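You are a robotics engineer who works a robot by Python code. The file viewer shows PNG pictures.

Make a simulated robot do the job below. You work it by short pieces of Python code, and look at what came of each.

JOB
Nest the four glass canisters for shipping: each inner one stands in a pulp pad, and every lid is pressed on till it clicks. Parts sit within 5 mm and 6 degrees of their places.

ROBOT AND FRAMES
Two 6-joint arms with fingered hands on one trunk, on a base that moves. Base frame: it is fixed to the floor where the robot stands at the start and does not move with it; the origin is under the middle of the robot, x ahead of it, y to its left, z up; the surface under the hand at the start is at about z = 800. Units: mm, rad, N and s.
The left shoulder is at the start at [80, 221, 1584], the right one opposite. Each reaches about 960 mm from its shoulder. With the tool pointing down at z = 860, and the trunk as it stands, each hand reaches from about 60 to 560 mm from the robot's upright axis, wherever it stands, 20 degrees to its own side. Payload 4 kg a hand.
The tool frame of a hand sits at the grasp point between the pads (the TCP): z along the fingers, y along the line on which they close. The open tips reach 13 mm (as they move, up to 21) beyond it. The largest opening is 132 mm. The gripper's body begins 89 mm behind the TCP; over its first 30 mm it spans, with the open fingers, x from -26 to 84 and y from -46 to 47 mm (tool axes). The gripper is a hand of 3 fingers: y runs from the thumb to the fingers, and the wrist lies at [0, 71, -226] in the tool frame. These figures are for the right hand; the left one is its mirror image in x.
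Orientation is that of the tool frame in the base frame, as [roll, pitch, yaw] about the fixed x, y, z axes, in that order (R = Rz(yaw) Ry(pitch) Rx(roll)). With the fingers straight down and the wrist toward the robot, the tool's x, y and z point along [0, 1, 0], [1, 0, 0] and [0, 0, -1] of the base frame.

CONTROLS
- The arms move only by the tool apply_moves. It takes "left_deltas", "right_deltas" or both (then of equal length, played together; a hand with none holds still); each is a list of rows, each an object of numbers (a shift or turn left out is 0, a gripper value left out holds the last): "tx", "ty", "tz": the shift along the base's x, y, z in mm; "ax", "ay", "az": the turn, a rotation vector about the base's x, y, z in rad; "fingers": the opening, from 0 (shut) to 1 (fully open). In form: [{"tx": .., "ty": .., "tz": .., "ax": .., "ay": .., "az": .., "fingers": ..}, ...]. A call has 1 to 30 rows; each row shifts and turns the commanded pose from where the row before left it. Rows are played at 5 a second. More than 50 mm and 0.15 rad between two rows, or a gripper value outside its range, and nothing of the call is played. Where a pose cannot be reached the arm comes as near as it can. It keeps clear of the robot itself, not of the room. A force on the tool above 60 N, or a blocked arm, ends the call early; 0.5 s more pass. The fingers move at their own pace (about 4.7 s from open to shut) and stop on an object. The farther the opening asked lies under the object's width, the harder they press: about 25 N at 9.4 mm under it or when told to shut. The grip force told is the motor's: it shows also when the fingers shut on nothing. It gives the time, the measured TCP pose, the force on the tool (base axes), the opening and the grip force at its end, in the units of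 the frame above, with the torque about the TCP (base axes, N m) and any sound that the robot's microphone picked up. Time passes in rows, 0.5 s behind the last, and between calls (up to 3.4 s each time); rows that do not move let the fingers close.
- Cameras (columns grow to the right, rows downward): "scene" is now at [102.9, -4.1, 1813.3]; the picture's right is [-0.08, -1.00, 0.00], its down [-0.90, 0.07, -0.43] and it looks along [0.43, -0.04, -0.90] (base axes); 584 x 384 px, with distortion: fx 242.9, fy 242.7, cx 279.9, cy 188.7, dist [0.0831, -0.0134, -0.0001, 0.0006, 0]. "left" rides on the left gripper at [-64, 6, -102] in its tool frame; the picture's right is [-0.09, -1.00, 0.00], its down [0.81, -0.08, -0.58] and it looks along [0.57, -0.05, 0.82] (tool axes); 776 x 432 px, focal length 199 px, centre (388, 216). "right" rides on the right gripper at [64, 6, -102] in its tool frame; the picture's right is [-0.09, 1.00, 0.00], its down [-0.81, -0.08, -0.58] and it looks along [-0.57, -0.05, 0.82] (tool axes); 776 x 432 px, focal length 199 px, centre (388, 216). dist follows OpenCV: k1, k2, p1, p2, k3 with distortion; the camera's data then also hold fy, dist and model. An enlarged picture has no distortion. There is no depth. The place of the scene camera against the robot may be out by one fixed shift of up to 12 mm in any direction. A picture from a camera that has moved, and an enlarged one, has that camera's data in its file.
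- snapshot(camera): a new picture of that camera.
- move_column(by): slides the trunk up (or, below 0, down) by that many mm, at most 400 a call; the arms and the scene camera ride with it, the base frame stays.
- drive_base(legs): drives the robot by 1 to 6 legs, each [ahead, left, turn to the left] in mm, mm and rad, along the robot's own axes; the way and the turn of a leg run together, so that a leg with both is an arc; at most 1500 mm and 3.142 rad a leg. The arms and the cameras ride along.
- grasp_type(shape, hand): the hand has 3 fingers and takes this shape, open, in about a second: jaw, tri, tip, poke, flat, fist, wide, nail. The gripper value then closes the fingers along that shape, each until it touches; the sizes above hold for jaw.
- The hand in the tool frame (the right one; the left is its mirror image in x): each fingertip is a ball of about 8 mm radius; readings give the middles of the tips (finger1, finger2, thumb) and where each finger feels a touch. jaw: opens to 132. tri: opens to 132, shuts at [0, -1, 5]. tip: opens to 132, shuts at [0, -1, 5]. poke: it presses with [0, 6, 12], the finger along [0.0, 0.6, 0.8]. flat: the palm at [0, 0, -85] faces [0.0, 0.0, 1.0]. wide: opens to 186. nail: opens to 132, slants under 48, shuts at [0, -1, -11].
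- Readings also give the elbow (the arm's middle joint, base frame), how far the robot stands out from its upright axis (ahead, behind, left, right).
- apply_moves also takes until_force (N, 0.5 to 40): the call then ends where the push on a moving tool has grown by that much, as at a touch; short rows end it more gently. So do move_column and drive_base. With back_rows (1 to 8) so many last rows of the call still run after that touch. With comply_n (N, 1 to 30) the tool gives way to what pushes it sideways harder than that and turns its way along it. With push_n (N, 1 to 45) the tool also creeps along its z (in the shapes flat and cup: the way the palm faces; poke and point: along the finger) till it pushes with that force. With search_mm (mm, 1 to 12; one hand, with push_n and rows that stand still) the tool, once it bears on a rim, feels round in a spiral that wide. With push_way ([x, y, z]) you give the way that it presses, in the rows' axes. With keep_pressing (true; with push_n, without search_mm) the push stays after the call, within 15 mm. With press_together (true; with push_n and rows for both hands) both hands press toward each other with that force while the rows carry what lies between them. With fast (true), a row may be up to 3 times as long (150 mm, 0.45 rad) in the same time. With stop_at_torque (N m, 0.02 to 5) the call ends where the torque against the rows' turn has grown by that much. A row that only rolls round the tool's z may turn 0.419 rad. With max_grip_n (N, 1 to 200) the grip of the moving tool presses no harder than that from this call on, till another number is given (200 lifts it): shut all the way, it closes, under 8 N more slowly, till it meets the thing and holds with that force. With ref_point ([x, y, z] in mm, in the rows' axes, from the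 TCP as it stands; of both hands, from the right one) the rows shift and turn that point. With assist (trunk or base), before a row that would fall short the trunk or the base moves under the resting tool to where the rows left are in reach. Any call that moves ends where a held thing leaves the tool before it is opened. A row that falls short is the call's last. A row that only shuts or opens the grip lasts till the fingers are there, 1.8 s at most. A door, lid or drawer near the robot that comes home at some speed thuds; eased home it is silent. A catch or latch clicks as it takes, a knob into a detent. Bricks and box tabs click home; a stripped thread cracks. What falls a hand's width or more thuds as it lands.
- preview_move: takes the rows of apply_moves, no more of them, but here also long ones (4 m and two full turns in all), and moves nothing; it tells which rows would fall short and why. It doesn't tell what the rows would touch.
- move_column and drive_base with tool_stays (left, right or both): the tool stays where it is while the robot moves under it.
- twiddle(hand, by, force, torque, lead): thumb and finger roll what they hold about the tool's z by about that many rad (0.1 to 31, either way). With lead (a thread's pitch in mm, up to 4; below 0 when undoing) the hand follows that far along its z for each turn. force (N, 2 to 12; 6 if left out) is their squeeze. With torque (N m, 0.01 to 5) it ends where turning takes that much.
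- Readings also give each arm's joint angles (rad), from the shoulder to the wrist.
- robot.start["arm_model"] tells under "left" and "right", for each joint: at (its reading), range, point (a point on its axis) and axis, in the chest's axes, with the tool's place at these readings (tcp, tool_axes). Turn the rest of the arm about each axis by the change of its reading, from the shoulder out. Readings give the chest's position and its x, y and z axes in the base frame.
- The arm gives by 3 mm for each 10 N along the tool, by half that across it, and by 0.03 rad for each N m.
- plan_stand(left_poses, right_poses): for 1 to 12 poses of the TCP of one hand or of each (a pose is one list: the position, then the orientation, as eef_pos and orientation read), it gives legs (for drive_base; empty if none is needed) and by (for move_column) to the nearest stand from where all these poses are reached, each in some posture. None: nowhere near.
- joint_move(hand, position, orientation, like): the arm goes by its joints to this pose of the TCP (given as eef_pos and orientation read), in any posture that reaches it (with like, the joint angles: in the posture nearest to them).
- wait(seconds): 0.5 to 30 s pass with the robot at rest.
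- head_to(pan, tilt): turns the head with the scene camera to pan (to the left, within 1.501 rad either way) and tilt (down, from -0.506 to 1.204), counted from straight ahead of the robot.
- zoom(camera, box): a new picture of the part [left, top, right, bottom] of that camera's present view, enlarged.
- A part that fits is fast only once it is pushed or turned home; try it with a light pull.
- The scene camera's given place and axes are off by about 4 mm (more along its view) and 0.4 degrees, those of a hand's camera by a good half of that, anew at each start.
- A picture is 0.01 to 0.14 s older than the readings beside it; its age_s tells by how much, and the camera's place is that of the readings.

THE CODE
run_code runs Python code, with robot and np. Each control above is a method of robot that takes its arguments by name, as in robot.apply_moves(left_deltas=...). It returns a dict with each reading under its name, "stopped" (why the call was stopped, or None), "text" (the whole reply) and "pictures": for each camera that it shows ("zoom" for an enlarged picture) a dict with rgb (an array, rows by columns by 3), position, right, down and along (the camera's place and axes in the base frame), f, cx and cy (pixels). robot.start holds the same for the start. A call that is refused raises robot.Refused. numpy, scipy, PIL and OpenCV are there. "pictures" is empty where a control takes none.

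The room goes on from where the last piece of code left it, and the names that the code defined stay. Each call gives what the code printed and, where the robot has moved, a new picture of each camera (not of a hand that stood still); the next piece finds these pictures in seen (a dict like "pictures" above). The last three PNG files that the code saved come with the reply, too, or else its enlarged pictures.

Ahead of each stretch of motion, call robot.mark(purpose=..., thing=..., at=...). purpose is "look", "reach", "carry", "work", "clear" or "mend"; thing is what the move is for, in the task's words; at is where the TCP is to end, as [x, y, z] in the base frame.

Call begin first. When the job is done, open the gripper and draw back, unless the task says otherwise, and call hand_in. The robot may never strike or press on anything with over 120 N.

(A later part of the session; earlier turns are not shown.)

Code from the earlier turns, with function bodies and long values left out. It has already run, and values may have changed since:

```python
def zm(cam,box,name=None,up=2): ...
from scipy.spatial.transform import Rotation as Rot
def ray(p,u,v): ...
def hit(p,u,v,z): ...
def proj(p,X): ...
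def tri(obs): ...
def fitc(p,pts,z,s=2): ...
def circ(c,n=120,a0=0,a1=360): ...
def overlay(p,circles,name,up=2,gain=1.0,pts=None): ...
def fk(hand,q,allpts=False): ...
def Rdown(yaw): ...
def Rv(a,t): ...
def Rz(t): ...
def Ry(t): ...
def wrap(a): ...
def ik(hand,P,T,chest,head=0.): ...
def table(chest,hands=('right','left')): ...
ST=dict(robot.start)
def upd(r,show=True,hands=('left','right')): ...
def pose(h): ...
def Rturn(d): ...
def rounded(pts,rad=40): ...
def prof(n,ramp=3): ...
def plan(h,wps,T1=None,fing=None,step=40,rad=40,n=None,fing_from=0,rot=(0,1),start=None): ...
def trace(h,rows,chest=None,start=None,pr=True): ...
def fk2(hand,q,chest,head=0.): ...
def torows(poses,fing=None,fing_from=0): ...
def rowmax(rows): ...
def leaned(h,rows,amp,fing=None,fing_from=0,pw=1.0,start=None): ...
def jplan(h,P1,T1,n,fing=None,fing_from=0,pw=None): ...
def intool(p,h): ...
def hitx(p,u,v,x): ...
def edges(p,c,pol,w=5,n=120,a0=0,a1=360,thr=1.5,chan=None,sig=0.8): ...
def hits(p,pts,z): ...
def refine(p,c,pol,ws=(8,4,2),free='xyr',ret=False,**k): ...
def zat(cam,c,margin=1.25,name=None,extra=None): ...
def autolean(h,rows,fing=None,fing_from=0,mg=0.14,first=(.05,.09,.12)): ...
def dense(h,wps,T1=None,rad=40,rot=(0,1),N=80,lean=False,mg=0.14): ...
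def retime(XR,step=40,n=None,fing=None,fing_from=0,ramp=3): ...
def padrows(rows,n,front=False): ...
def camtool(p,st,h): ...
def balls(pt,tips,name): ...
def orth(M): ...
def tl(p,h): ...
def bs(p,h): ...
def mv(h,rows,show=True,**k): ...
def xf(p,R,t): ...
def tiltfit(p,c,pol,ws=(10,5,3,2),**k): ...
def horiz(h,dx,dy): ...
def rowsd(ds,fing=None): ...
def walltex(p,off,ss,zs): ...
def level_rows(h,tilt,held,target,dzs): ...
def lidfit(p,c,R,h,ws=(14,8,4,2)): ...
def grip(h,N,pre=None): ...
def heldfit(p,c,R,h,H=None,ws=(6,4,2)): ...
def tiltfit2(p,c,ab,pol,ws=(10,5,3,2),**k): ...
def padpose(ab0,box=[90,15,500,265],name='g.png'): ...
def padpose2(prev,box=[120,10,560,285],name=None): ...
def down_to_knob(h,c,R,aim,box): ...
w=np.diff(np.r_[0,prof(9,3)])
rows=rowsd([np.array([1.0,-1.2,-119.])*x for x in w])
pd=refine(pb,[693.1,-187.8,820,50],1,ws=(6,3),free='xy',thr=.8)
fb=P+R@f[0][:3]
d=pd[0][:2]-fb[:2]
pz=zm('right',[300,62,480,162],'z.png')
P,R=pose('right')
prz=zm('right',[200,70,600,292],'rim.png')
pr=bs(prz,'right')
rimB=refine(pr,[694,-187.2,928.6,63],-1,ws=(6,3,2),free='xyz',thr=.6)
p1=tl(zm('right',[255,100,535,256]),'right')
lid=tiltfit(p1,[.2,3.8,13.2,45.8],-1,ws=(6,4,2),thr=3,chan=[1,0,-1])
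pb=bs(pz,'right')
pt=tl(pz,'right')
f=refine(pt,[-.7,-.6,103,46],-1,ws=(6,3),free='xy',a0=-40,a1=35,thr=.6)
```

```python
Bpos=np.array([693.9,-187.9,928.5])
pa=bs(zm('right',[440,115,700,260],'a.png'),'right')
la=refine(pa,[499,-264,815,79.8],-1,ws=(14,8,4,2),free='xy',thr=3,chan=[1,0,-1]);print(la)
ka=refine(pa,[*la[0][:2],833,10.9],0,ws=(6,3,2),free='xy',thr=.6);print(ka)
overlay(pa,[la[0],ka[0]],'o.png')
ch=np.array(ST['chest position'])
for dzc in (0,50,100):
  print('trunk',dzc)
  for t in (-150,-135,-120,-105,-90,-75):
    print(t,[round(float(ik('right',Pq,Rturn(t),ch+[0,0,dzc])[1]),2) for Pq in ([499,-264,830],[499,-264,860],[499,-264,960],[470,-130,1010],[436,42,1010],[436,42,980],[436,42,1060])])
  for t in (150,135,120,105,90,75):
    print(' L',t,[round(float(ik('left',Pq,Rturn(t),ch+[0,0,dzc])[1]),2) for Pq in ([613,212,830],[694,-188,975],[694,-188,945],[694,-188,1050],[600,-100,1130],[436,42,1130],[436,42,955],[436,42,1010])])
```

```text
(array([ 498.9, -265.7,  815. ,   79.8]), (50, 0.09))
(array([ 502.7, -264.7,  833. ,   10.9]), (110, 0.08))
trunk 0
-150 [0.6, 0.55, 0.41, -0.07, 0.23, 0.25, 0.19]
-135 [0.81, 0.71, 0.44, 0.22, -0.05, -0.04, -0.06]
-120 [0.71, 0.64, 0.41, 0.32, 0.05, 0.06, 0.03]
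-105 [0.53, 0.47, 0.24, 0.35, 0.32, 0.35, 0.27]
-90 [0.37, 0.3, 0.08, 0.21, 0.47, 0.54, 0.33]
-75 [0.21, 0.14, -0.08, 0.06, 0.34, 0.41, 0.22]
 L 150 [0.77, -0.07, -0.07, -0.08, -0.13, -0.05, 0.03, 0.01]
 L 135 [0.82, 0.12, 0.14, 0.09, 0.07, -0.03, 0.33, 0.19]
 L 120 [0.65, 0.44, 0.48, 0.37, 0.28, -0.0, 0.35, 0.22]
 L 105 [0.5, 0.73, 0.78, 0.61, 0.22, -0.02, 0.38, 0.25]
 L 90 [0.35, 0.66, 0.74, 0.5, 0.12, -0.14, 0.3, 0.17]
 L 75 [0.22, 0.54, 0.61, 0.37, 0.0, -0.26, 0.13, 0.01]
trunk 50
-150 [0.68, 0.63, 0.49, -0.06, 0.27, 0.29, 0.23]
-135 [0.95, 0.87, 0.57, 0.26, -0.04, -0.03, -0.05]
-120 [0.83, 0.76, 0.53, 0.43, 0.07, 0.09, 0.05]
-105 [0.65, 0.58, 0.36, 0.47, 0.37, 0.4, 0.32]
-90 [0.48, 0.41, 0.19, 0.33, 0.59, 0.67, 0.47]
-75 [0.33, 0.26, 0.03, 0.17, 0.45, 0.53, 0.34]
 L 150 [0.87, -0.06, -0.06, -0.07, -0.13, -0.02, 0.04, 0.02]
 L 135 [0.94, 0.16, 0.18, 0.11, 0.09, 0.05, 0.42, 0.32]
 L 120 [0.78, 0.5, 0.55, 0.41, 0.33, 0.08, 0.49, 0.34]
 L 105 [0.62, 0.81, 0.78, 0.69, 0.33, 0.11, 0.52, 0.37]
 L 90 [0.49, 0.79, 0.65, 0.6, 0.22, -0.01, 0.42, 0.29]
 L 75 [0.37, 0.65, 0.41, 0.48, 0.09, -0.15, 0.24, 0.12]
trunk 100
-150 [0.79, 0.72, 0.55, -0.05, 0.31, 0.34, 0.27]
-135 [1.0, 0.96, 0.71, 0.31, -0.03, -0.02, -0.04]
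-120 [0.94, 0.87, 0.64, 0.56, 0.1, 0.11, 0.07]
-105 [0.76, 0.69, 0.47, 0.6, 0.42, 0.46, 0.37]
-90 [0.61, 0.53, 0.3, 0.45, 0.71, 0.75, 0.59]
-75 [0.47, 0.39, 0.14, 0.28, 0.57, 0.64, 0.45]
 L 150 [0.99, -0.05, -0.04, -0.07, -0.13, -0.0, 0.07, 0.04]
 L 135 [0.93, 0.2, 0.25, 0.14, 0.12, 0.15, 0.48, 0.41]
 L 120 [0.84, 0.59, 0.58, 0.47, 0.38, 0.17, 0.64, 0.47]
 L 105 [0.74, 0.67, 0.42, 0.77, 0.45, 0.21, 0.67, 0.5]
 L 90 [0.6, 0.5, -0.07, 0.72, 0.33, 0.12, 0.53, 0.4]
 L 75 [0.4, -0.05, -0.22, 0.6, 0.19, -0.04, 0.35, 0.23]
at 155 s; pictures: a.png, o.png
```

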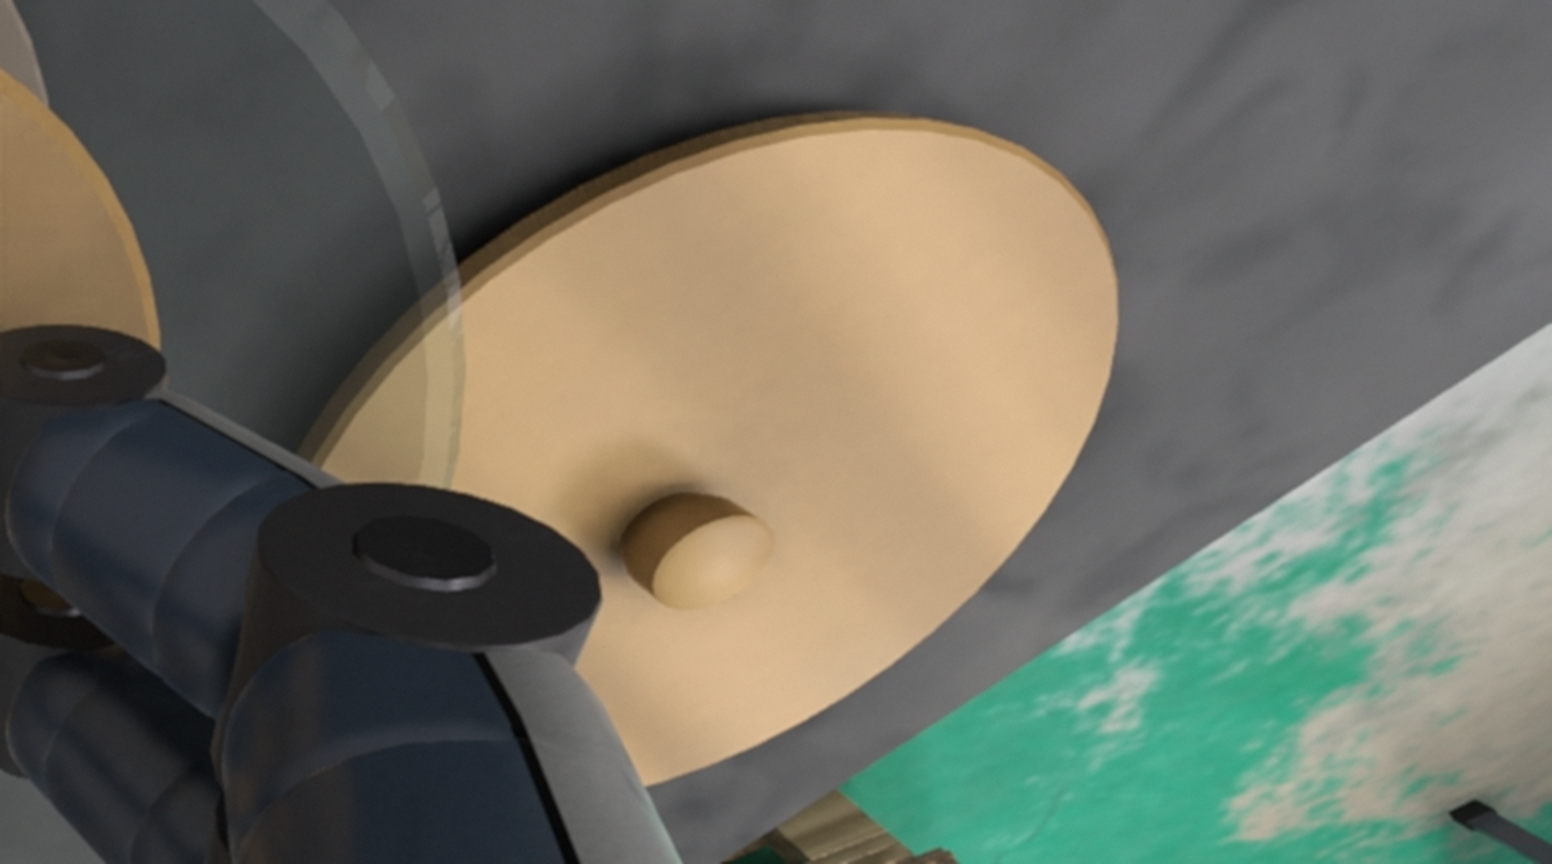

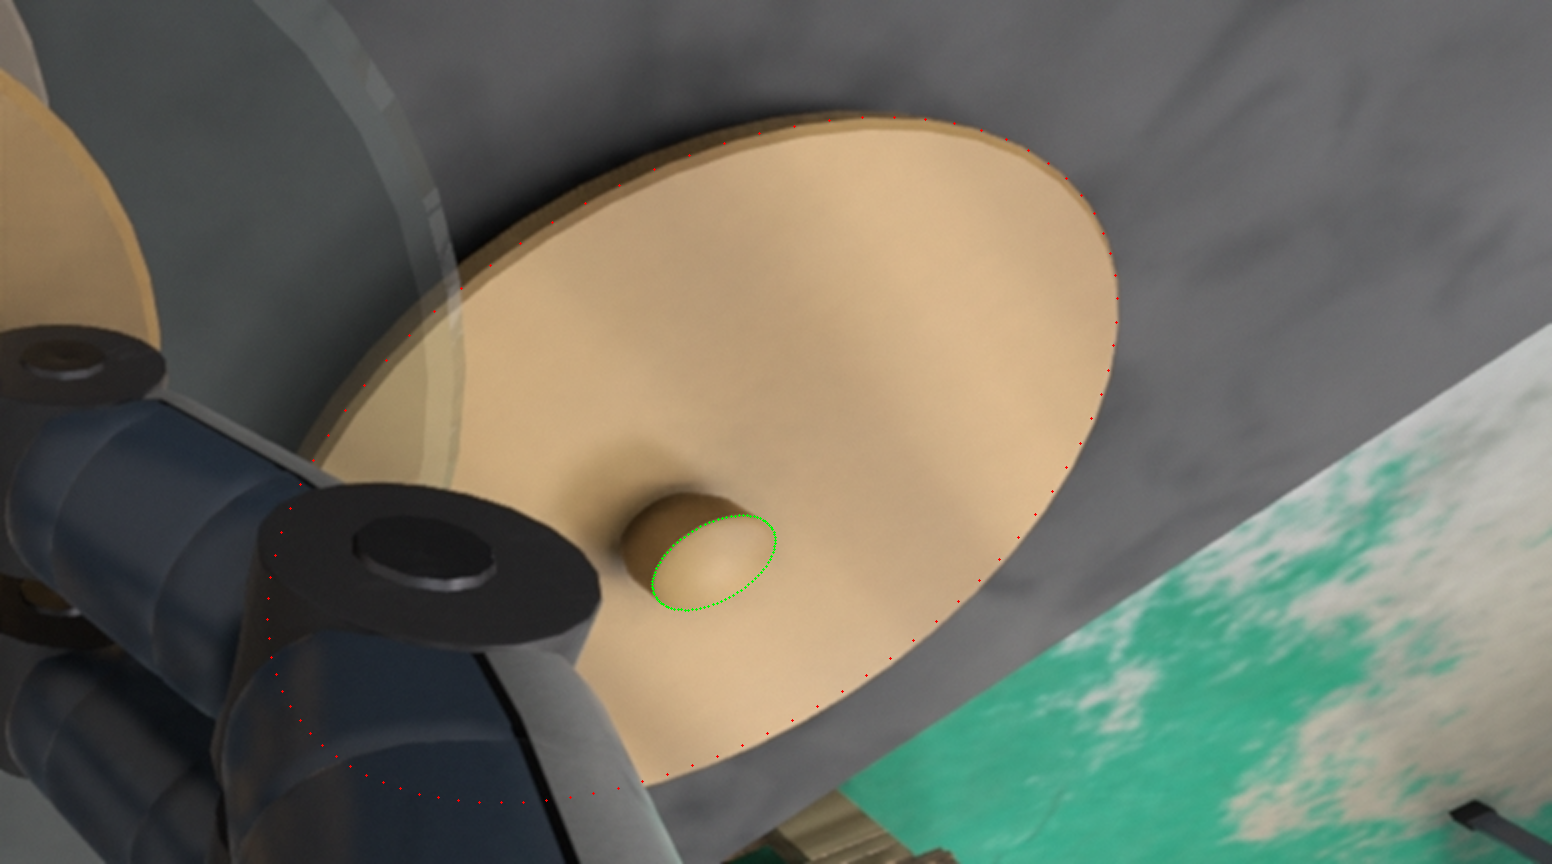

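```python
P,R=pose('left');c0=R.T@(np.array([613,212,816])-P);print(c0)
pl=tl(zm('left',[220,75,560,265],'g.png'),'left')
cB=lidfit(pl,c0,63,'left');print(cB,P+R@cB)
overlay(pl,[[*cB[:2],cB[2]+1.4,62.8],[*cB[:2],cB[2]-13.2,10.9]],'o.png')
```

```text
[ 2.0841218   1.58721235 46.01072911]
lid edge (array([-0.4,  1.4, 46.6, 62.8]), (80, 0.04)) knob (array([-0.4,  1.5, 32. , 10.9]), (111, 0.02))
[-0.4  1.4 45.2] [615.03738842 213.43797633 816.80278501]
at 155 s; pictures: g.png, o.png
```

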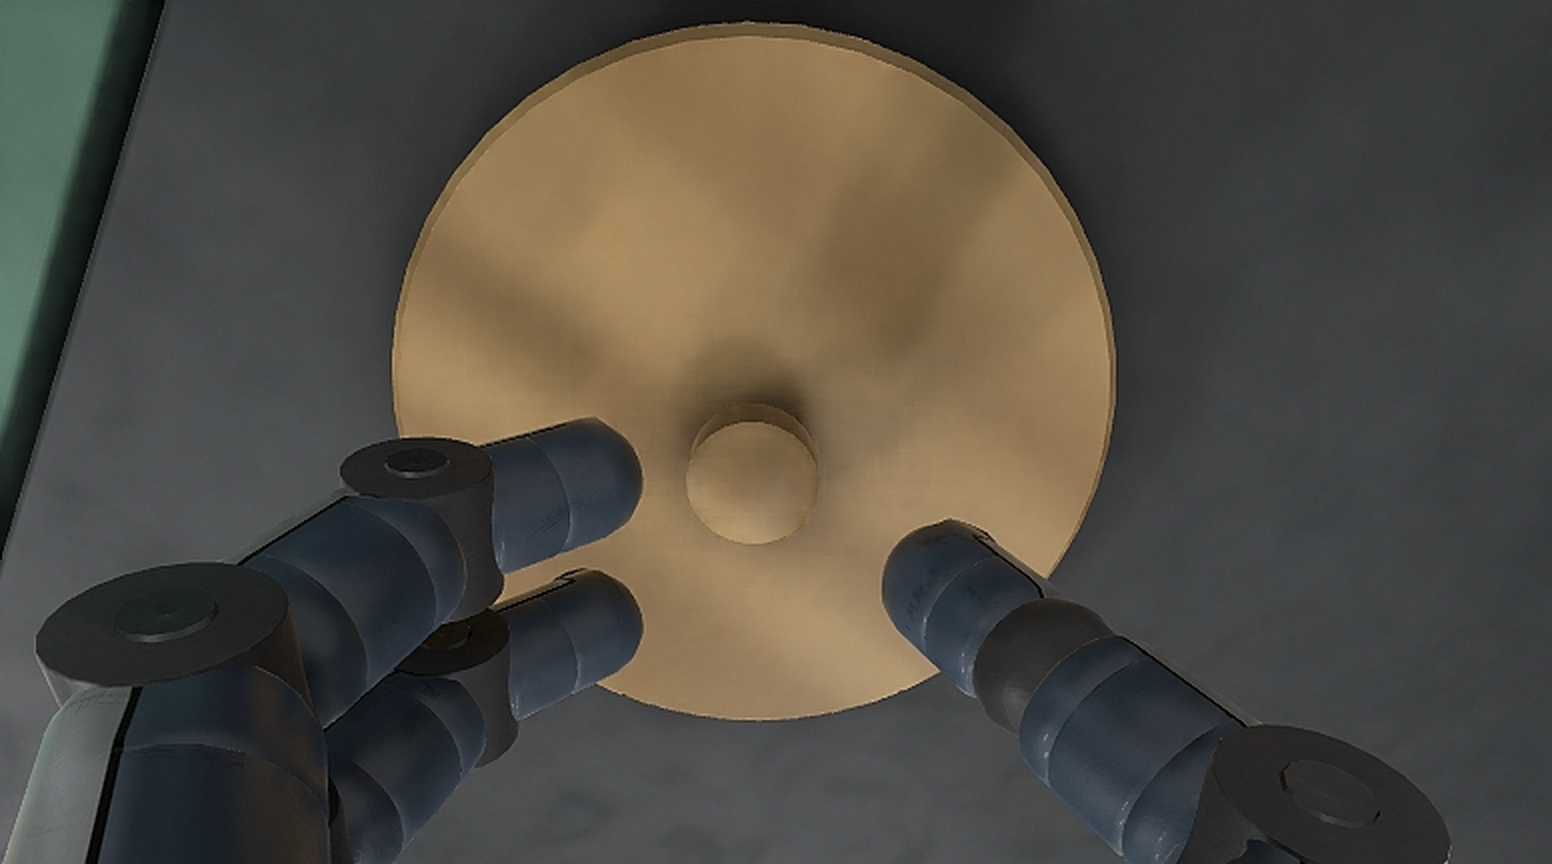

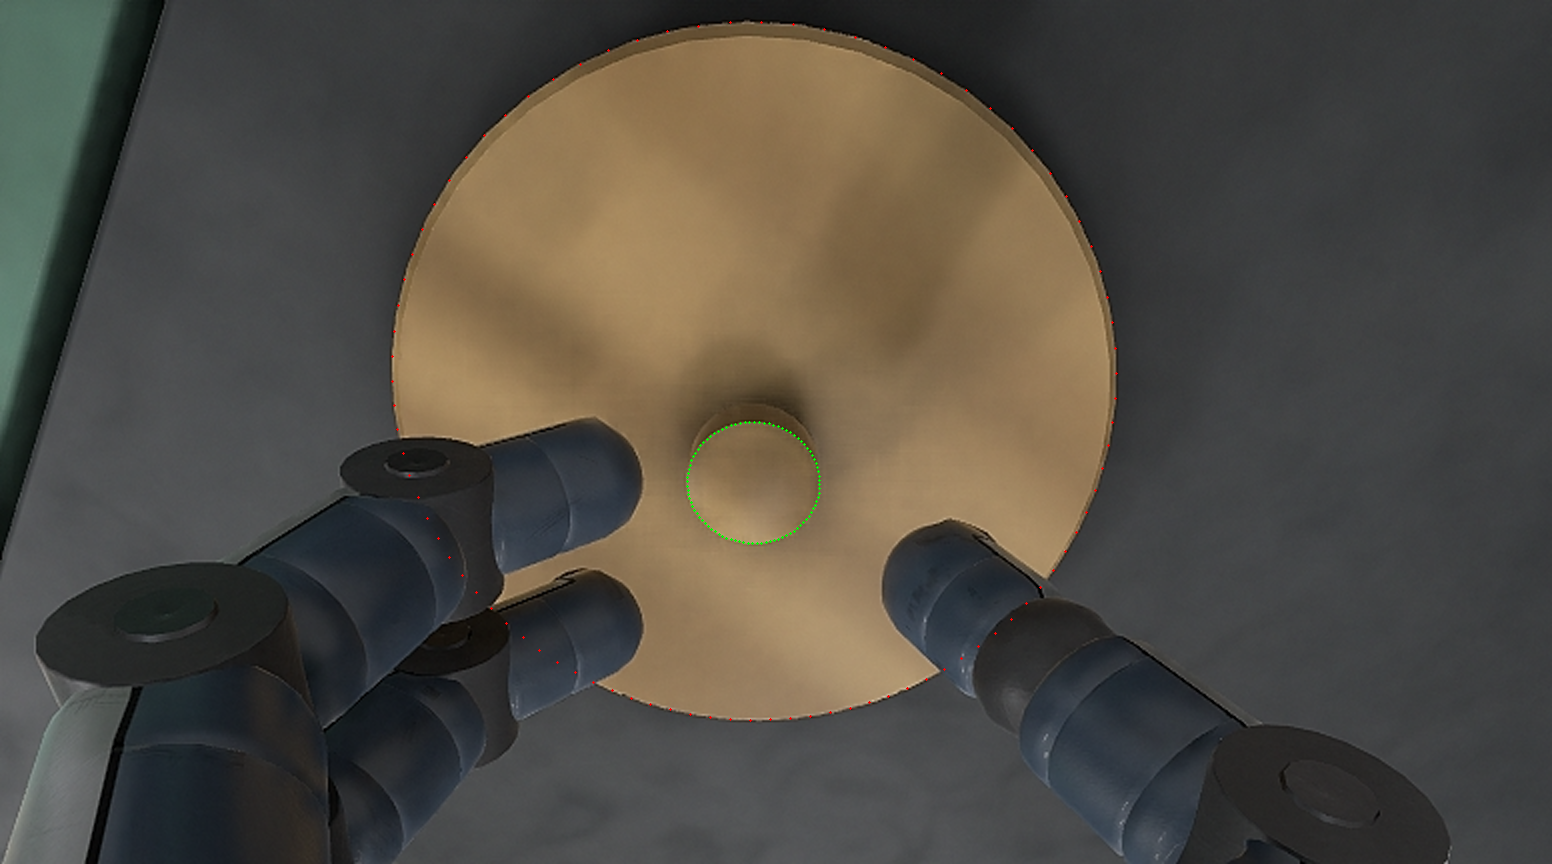

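```python
robot.mark(purpose='reach',thing='lid of the second canister',at=[615,213,831])
c=down_to_knob('left',cB,63,[0,1.5,14.3],[200,70,580,282]);print(c,ST['left_eef_pos'],ST['left_fingertips'],ST['left_touch'], ST['right_contact_force'])
```

```text
None [0.5, 0.2, -0.2]
lid edge (array([-0.1,  1.4, 17.1, 62.8]), (80, 0.01)) knob (array([-0.2,  1.5,  2.5, 10.9]), (113, 0.08))
[-0.1  1.4 15.7] [615.7, 213.5, 830.2] [[-12.4, 24.8, 4.8], [12.2, 23.9, 4.6], [-0.3, -26.1, 3.3]] [[-11.6, 2.7, 7.1], [12.8, 3.9, 7.3], [0.0, -7.8, 5.5]] [-0.3, 0.4, -3.2]
at 157 s; pictures: scene, left, g.png
```

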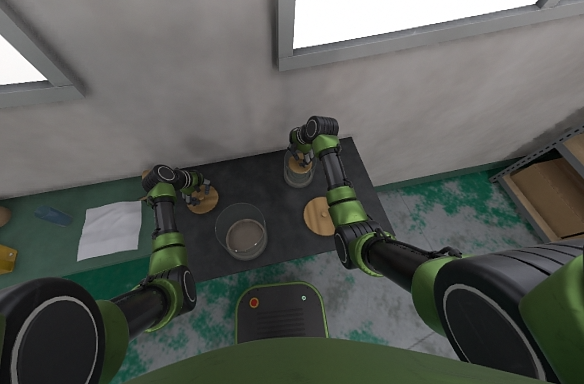

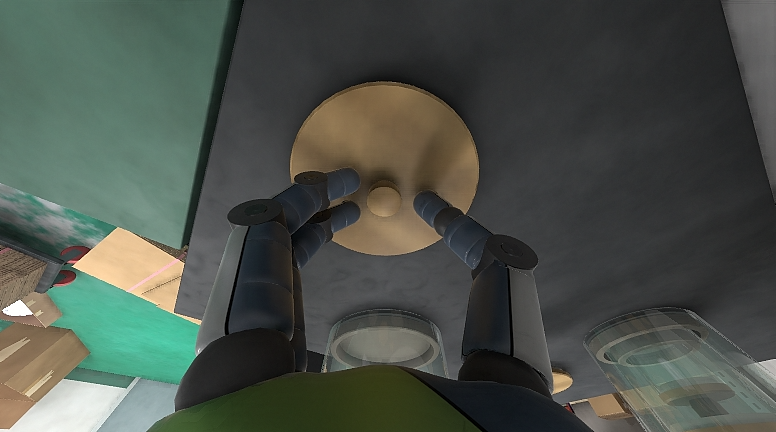

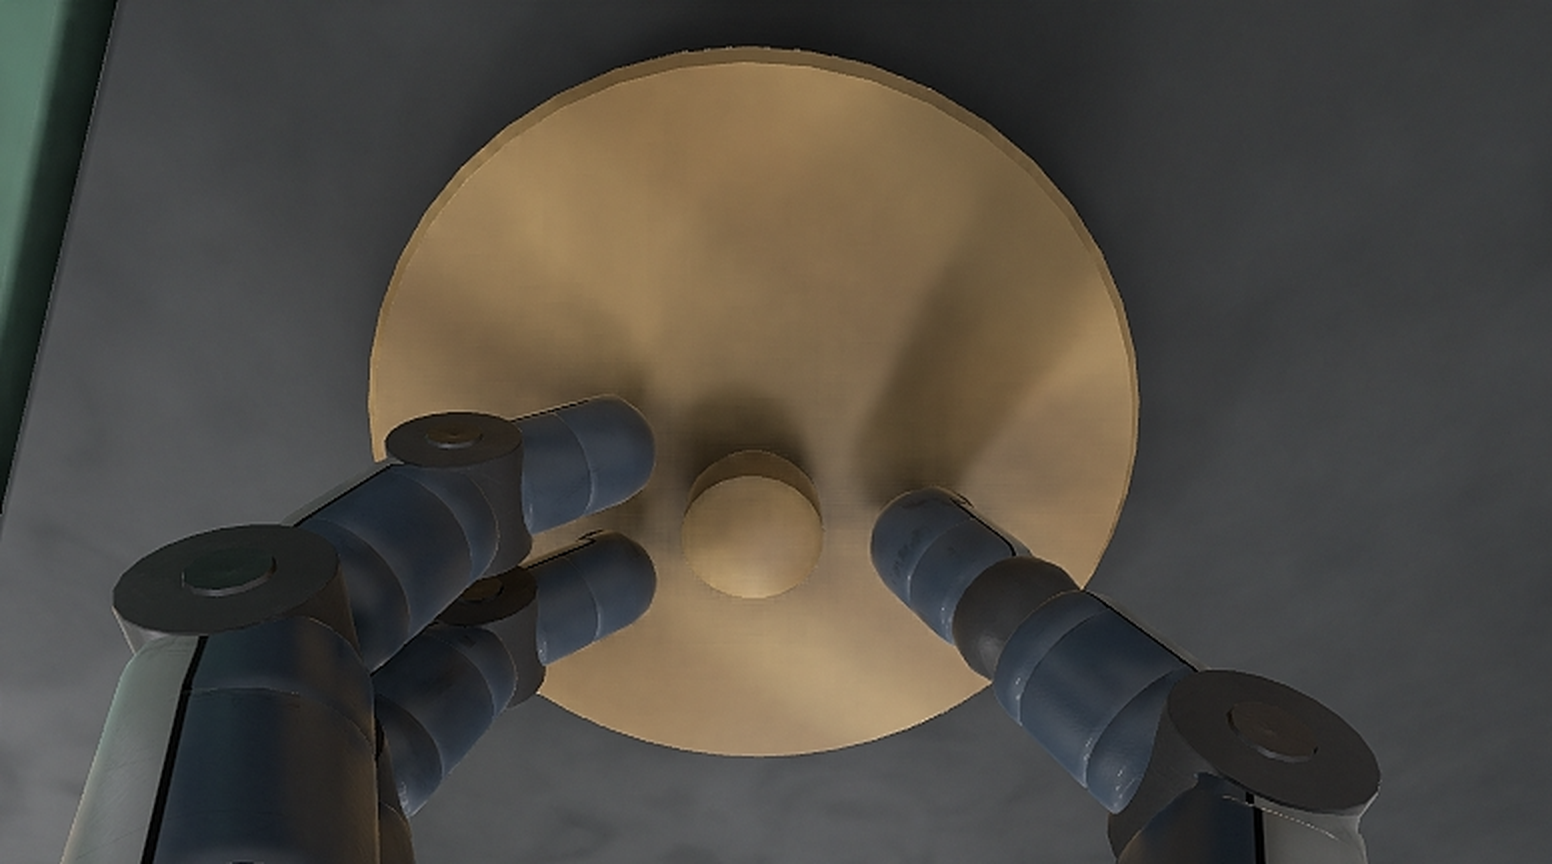

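```python
L=[dict(tz=-1.2),dict(tz=-.9,fingers=0.)]+[dict(fingers=0.)]*6
Rr=[dict(tz=-.8),dict(fingers=31/132)]+[dict(tx=0.)]*6
r=upd(robot.apply_moves(left_deltas=L,right_deltas=Rr,max_grip_n=25))
pl=tl(zm('left',[200,70,580,282],'g.png'),'left')
print(tiltfit(pl,[0,3,14.3,62.8],-1,thr=3,chan=[1,0,-1]))
zm('right',[200,70,600,292],'rim.png');
```

```text
time_s: 159.7
left_eef_pos: [615.3, 213.4, 827.5]
left_orientation: [3.137, -0.003, -2.451]
left_contact_force: [-0.8, 0.1, 0.5]
left_mean force: [-0.08, 0.12, 0.11]
left_torque: [0.02, 0.03, 0.02]
left_width: 11.2
left_grasp_force: 17.2
left_shape: jaw
left_fingertips: [[-12.1, 14.2, 4.8], [13.1, 15.9, 5.7], [-1.1, -12.7, 4.2]]
left_touch: [[-6.5, 8.9, 4.5], [8.2, 11.9, 5.2], [1.0, -7.8, 3.5]]
right_eef_pos: [697.4, -185.6, 917.7]
right_orientation: [3.113, -0.006, -0.787]
right_contact_force: [-0.2, -0.2, 5.3]
right_mean force: [-0.88, -0.42, 5.34]
right_torque: [0.11, -0.08, 0.02]
right_width: 31.0
right_grasp_force: 0.0
right_shape: jaw
right_fingertips: [[12.2, 22.4, 5.2], [-12.3, 23.9, 6.1], [-0.5, -25.3, 5.0]]
right_touch: [-, -, [-2.3, -27.8, 15.3]]
robot x, y, heading: [82.6, -64.3, -0.002]
chest position: [85.4, -61.8, 1483.6]
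(array([ 0.5,  3.4, 14.7]), array([0.5, 0. ]), 141, 0.004)
at 160 s; pictures: scene, right, left, g.png, rim.png
```

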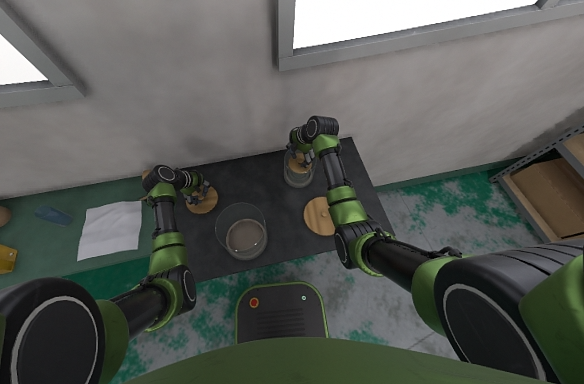

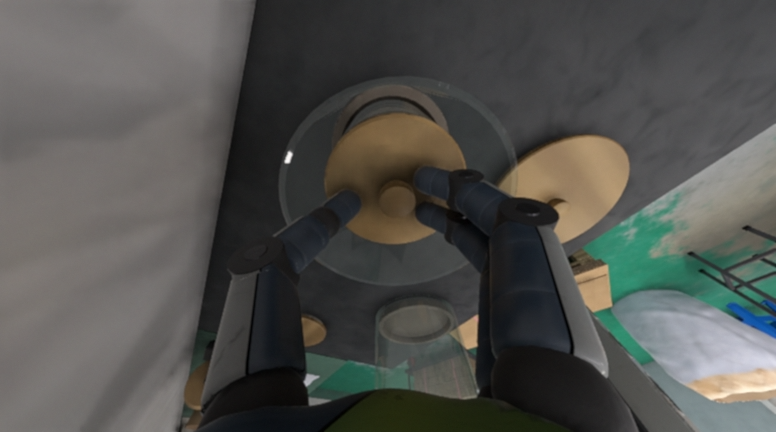

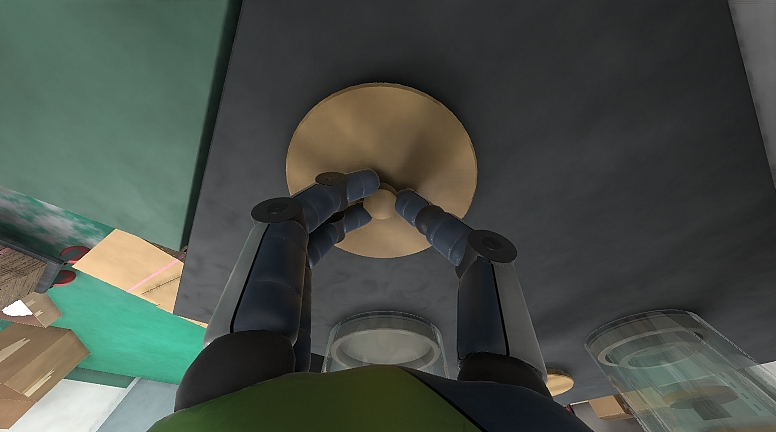

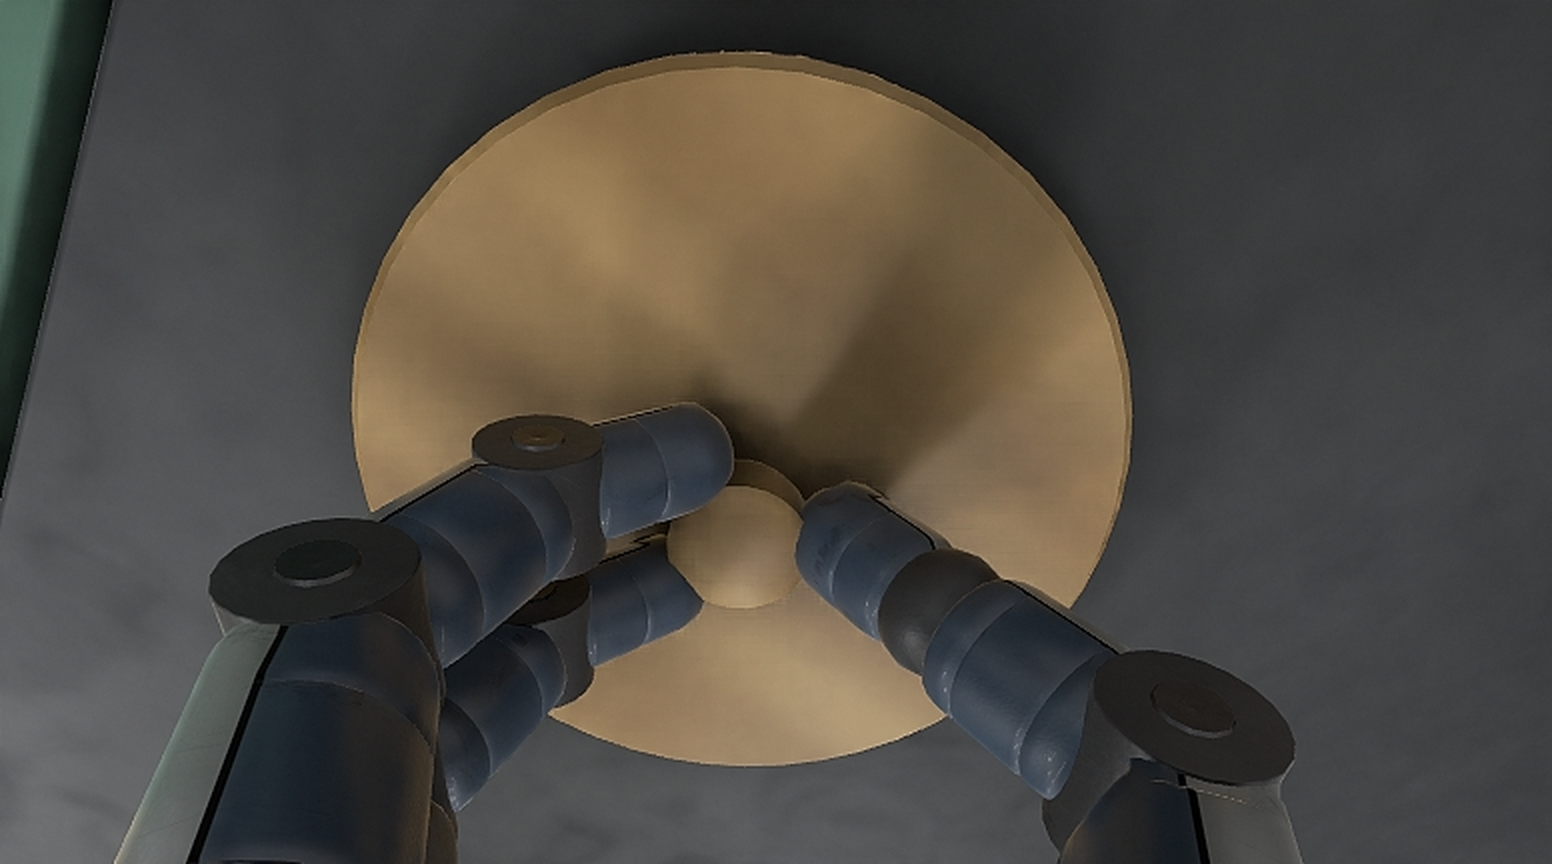

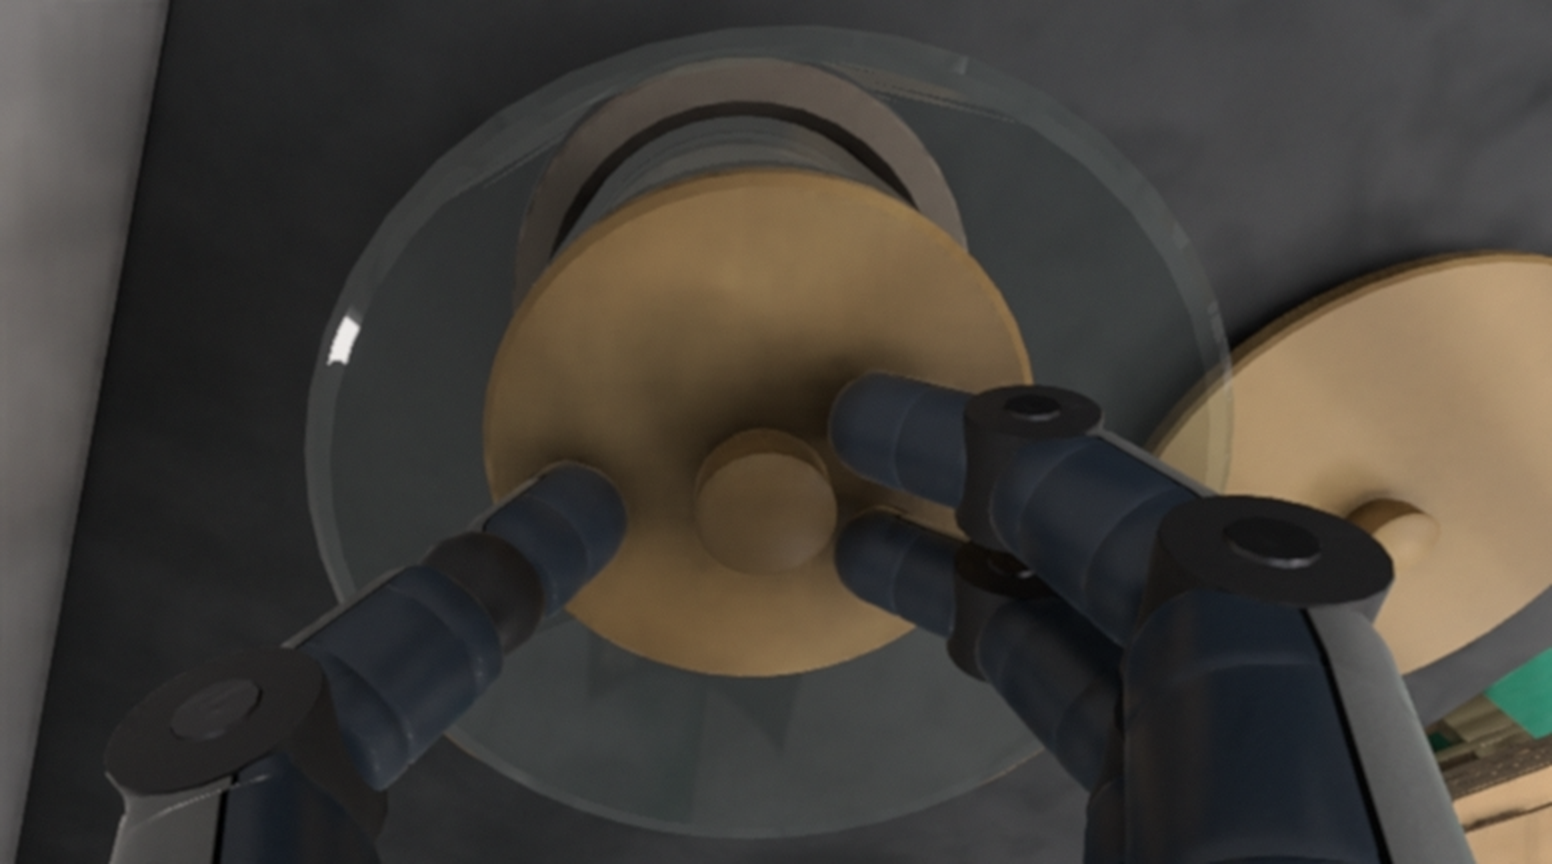

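```python
robot.mark(purpose='carry',thing='lid of the second canister',at=[694,-188,948])
r=upd(robot.move_column(by=70))
prz=zm('right',[270,60,510,194],'rim.png');pr=bs(prz,'right')
rimB=refine(pr,[694,-187.9,929,63],-1,ws=(8,4,2),free='xyz',thr=.6);print('rim',rimB)
print('lid C',tiltfit(pr,[694.3,-188.5,904,45.8],-1,thr=3,chan=[1,0,-1]))
pl=tl(zm('left',[200,70,580,282],'g.png'),'left')
print(tiltfit(pl,[0,3,14.3,62.8],-1,thr=3,chan=[1,0,-1]))
```

```text
time_s: 161.2
left_eef_pos: [615.4, 213.7, 898.7]
left_orientation: [3.139, -0.003, -2.451]
left_contact_force: [0.5, 0.0, -1.4]
left_torque: [-0.01, -0.05, 0.02]
left_width: 11.1
left_grasp_force: 25.2
left_shape: jaw
left_fingertips: [[-12.1, 14.2, 4.8], [13.1, 15.9, 5.7], [-1.1, -12.7, 4.2]]
left_touch: [[-7.7, 9.4, 4.9], [8.4, 11.3, 4.9], [0.6, -8.1, 5.2]]
right_eef_pos: [697.8, -186.8, 984.9]
right_orientation: [3.109, -0.005, -0.786]
right_contact_force: [-0.4, 0.6, -0.3]
right_torque: [0.03, -0.02, -0.01]
right_width: 31.0
right_grasp_force: 0.1
right_shape: jaw
right_fingertips: [[12.2, 22.4, 5.2], [-12.3, 23.9, 6.1], [-0.5, -25.3, 5.0]]
robot x, y, heading: [82.6, -64.3, -0.002]
chest position: [85.2, -61.4, 1553.7]
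rim (array([ 693.2, -188. ,  928.7,   63. ]), (67, 0.04))
lid C (array([ 694.1, -188.9,  904. ]), array([0.3, 0.7]), 125, 0.057)
(array([ 0.4,  3.2, 14.7]), array([ 1.1, -0.5]), 142, 0.009)
at 161 s; pictures: scene, right, left, rim.png, g.png
```

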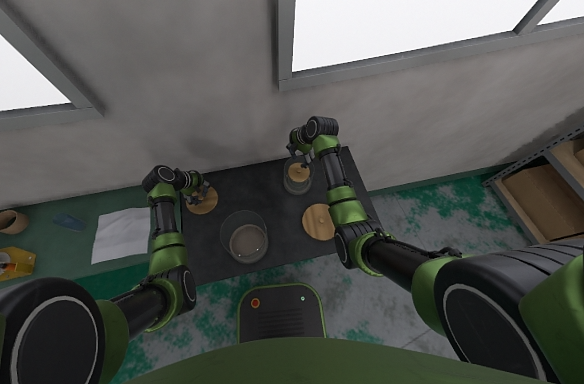

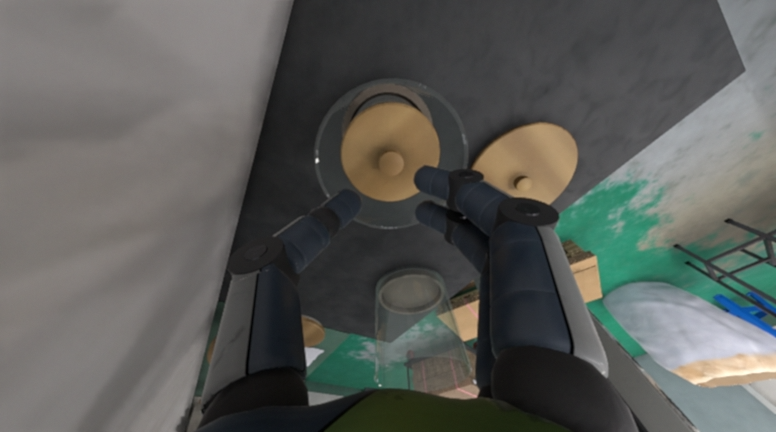

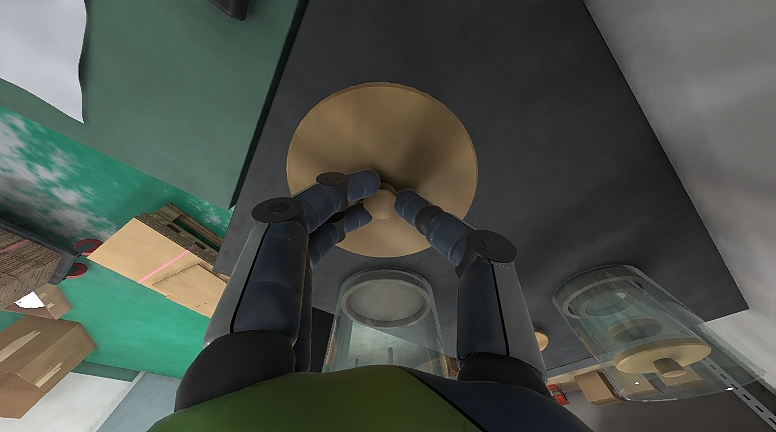

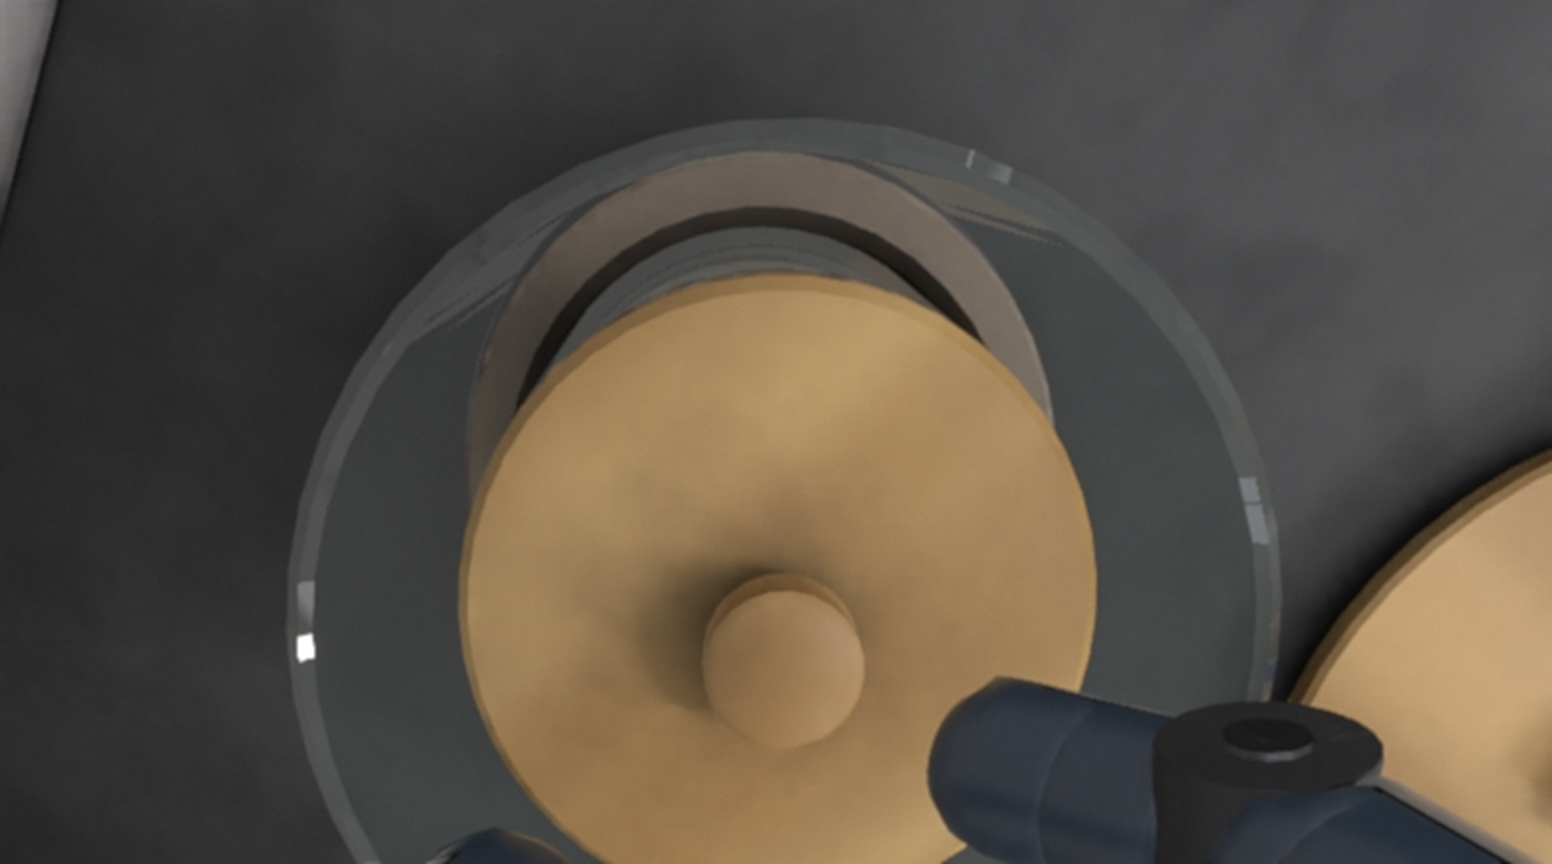

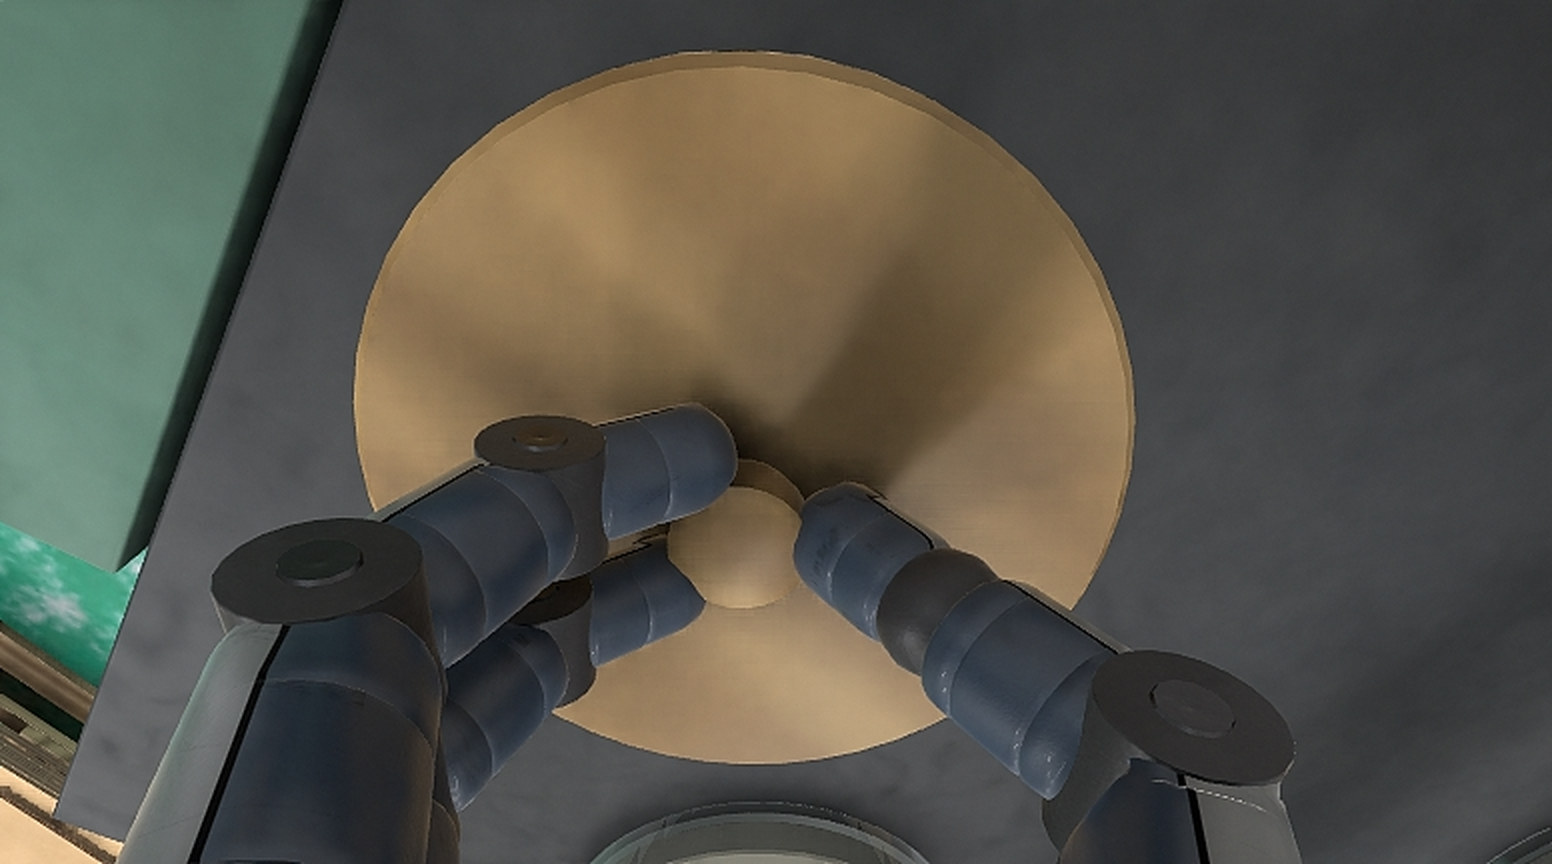

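```python
Bpos=np.array([693.5,-188,928.5])
Tl=Rturn(112)@Rot.from_rotvec([*np.radians([-1.1,.5]),0]).as_matrix()
tgt=np.array([*Bpos[:2],972.])-np.r_[(Tl@np.array([.4,3.2,14.7]))[:2],0]
Lr=retime(dense('left',[[645,70,975],tgt],Tl,rad=80),step=36)
Rr=retime(dense('right',[[545,-247,980],[500.3,-263.3,861]],Rturn(-105),rad=80),step=34,fing=34)
trace('left',Lr);trace('right',Rr);print(tgt)
n=max(len(Lr),len(Rr));Lr=padrows(Lr,n,True);Rr=padrows(Rr,n)
print(robot.preview_move(left_deltas=Lr,right_deltas=Rr)['text'])
for a,b in zip(trace('left',Lr,pr=False),trace('right',Rr,pr=False)): print(np.round(a[0]),np.round(b[0]),round(np.linalg.norm(a[0]-b[0])))
print(ik('left',tgt-[0,0,38],Tl,np.array(ST['chest position'])))
```

```text
15 rows, margins [0.76 0.75 0.75 0.73 0.73 0.73 0.75 0.76 0.73 0.71 0.7  0.7  0.7  0.71
 0.71]
11 rows, margins [0.62 0.66 0.72 0.67 0.62 0.59 0.59 0.6  0.61 0.62 0.63]
[ 695.29376396 -191.03027256  972.        ]
every row is in reach
left fingertips at the last pose, as now bent (base frame): [[702.0, -176.0, 967.0], [678.0, -182.0, 967.0], [700.0, -204.0, 967.0]]
right fingertips at the last pose, as now bent (base frame): [[506.0, -288.0, 856.0], [483.0, -283.0, 856.0], [507.0, -239.0, 856.0]]
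[617. 208. 902.] [ 692. -189.  985.] 412
[620. 191. 911.] [ 675. -196.  984.] 398
[625. 165. 925.] [ 648. -206.  983.] 377
[632. 134. 941.] [ 617. -219.  982.] 356
[638. 103. 955.] [ 586. -231.  977.] 338
[645.  70. 965.] [ 558. -242.  963.] 324
[651.  36. 971.] [ 535. -250.  940.] 311
[658.   2. 974.] [ 519. -256.  911.] 300
[665. -33. 974.] [ 509. -260.  884.] 290
[671. -67. 973.] [ 503. -262.  867.] 279
[ 678. -101.  973.] [ 500. -263.  861.] 265
[ 685. -136.  973.] [ 500. -263.  861.] 250
[ 690. -166.  972.] [ 500. -263.  861.] 241
[ 694. -184.  972.] [ 500. -263.  861.] 237
[ 695. -191.  972.] [ 500. -263.  861.] 236
(array([-0.51308823,  0.69229627,  0.        ,  0.60650044,  0.57042399,
       -0.82612152,  2.17952169]), np.float64(0.571590442947936))
at 161 s; pictures: scene
```

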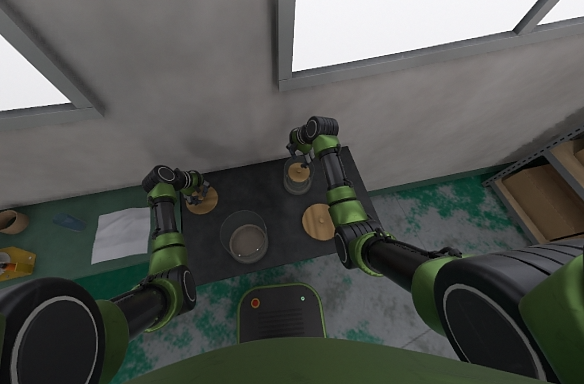

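```python
r=upd(robot.apply_moves(left_deltas=Lr,right_deltas=Rr))
pl=tl(zm('left',[200,60,580,272],'g.png'),'left')
lidB=tiltfit(pl,[0.4,3.2,14.7,62.8],-1,thr=3,chan=[1,0,-1]);print(lidB)
pz=zm('left',[290,60,480,166],'z.png');pb=bs(pz,'left')
overlay(pb,[[*Bpos,63],[*Bpos[:2],803,63]],'o.png',gain=1.7)
```

```text
time_s: 165.3
left_eef_pos: [695.2, -192.7, 970.8]
left_orientation: [3.123, -0.008, -2.759]
left_contact_force: [0.8, -0.6, -0.7]
left_torque: [0.0, 0.0, 0.01]
left_width: 11.2
left_grasp_force: 25.4
left_shape: jaw
left_fingertips: [[-12.3, 12.6, 5.0], [11.2, 15.1, 5.2], [-1.1, -12.7, 4.2]]
left_touch: [[-7.9, 8.3, 4.1], [8.4, 11.3, 5.4], [0.7, -8.4, 4.9]]
right_eef_pos: [499.4, -262.6, 862.3]
right_orientation: [3.139, -0.002, -0.267]
right_contact_force: [-0.1, 0.7, -0.9]
right_torque: [0.01, 0.0, 0.0]
right_width: 34.1
right_grasp_force: 0.1
right_shape: jaw
right_fingertips: [[12.0, 25.1, 4.1], [-12.3, 24.7, 5.4], [-0.1, -26.0, 3.1]]
robot x, y, heading: [82.6, -64.3, -0.002]
chest position: [85.9, -62.7, 1554.3]
(array([ 0.3,  3.1, 14.8]), array([ 1. , -0.7]), 107, 0.058)
at 165 s; pictures: scene, right, left, g.png, z.png, o.png
```

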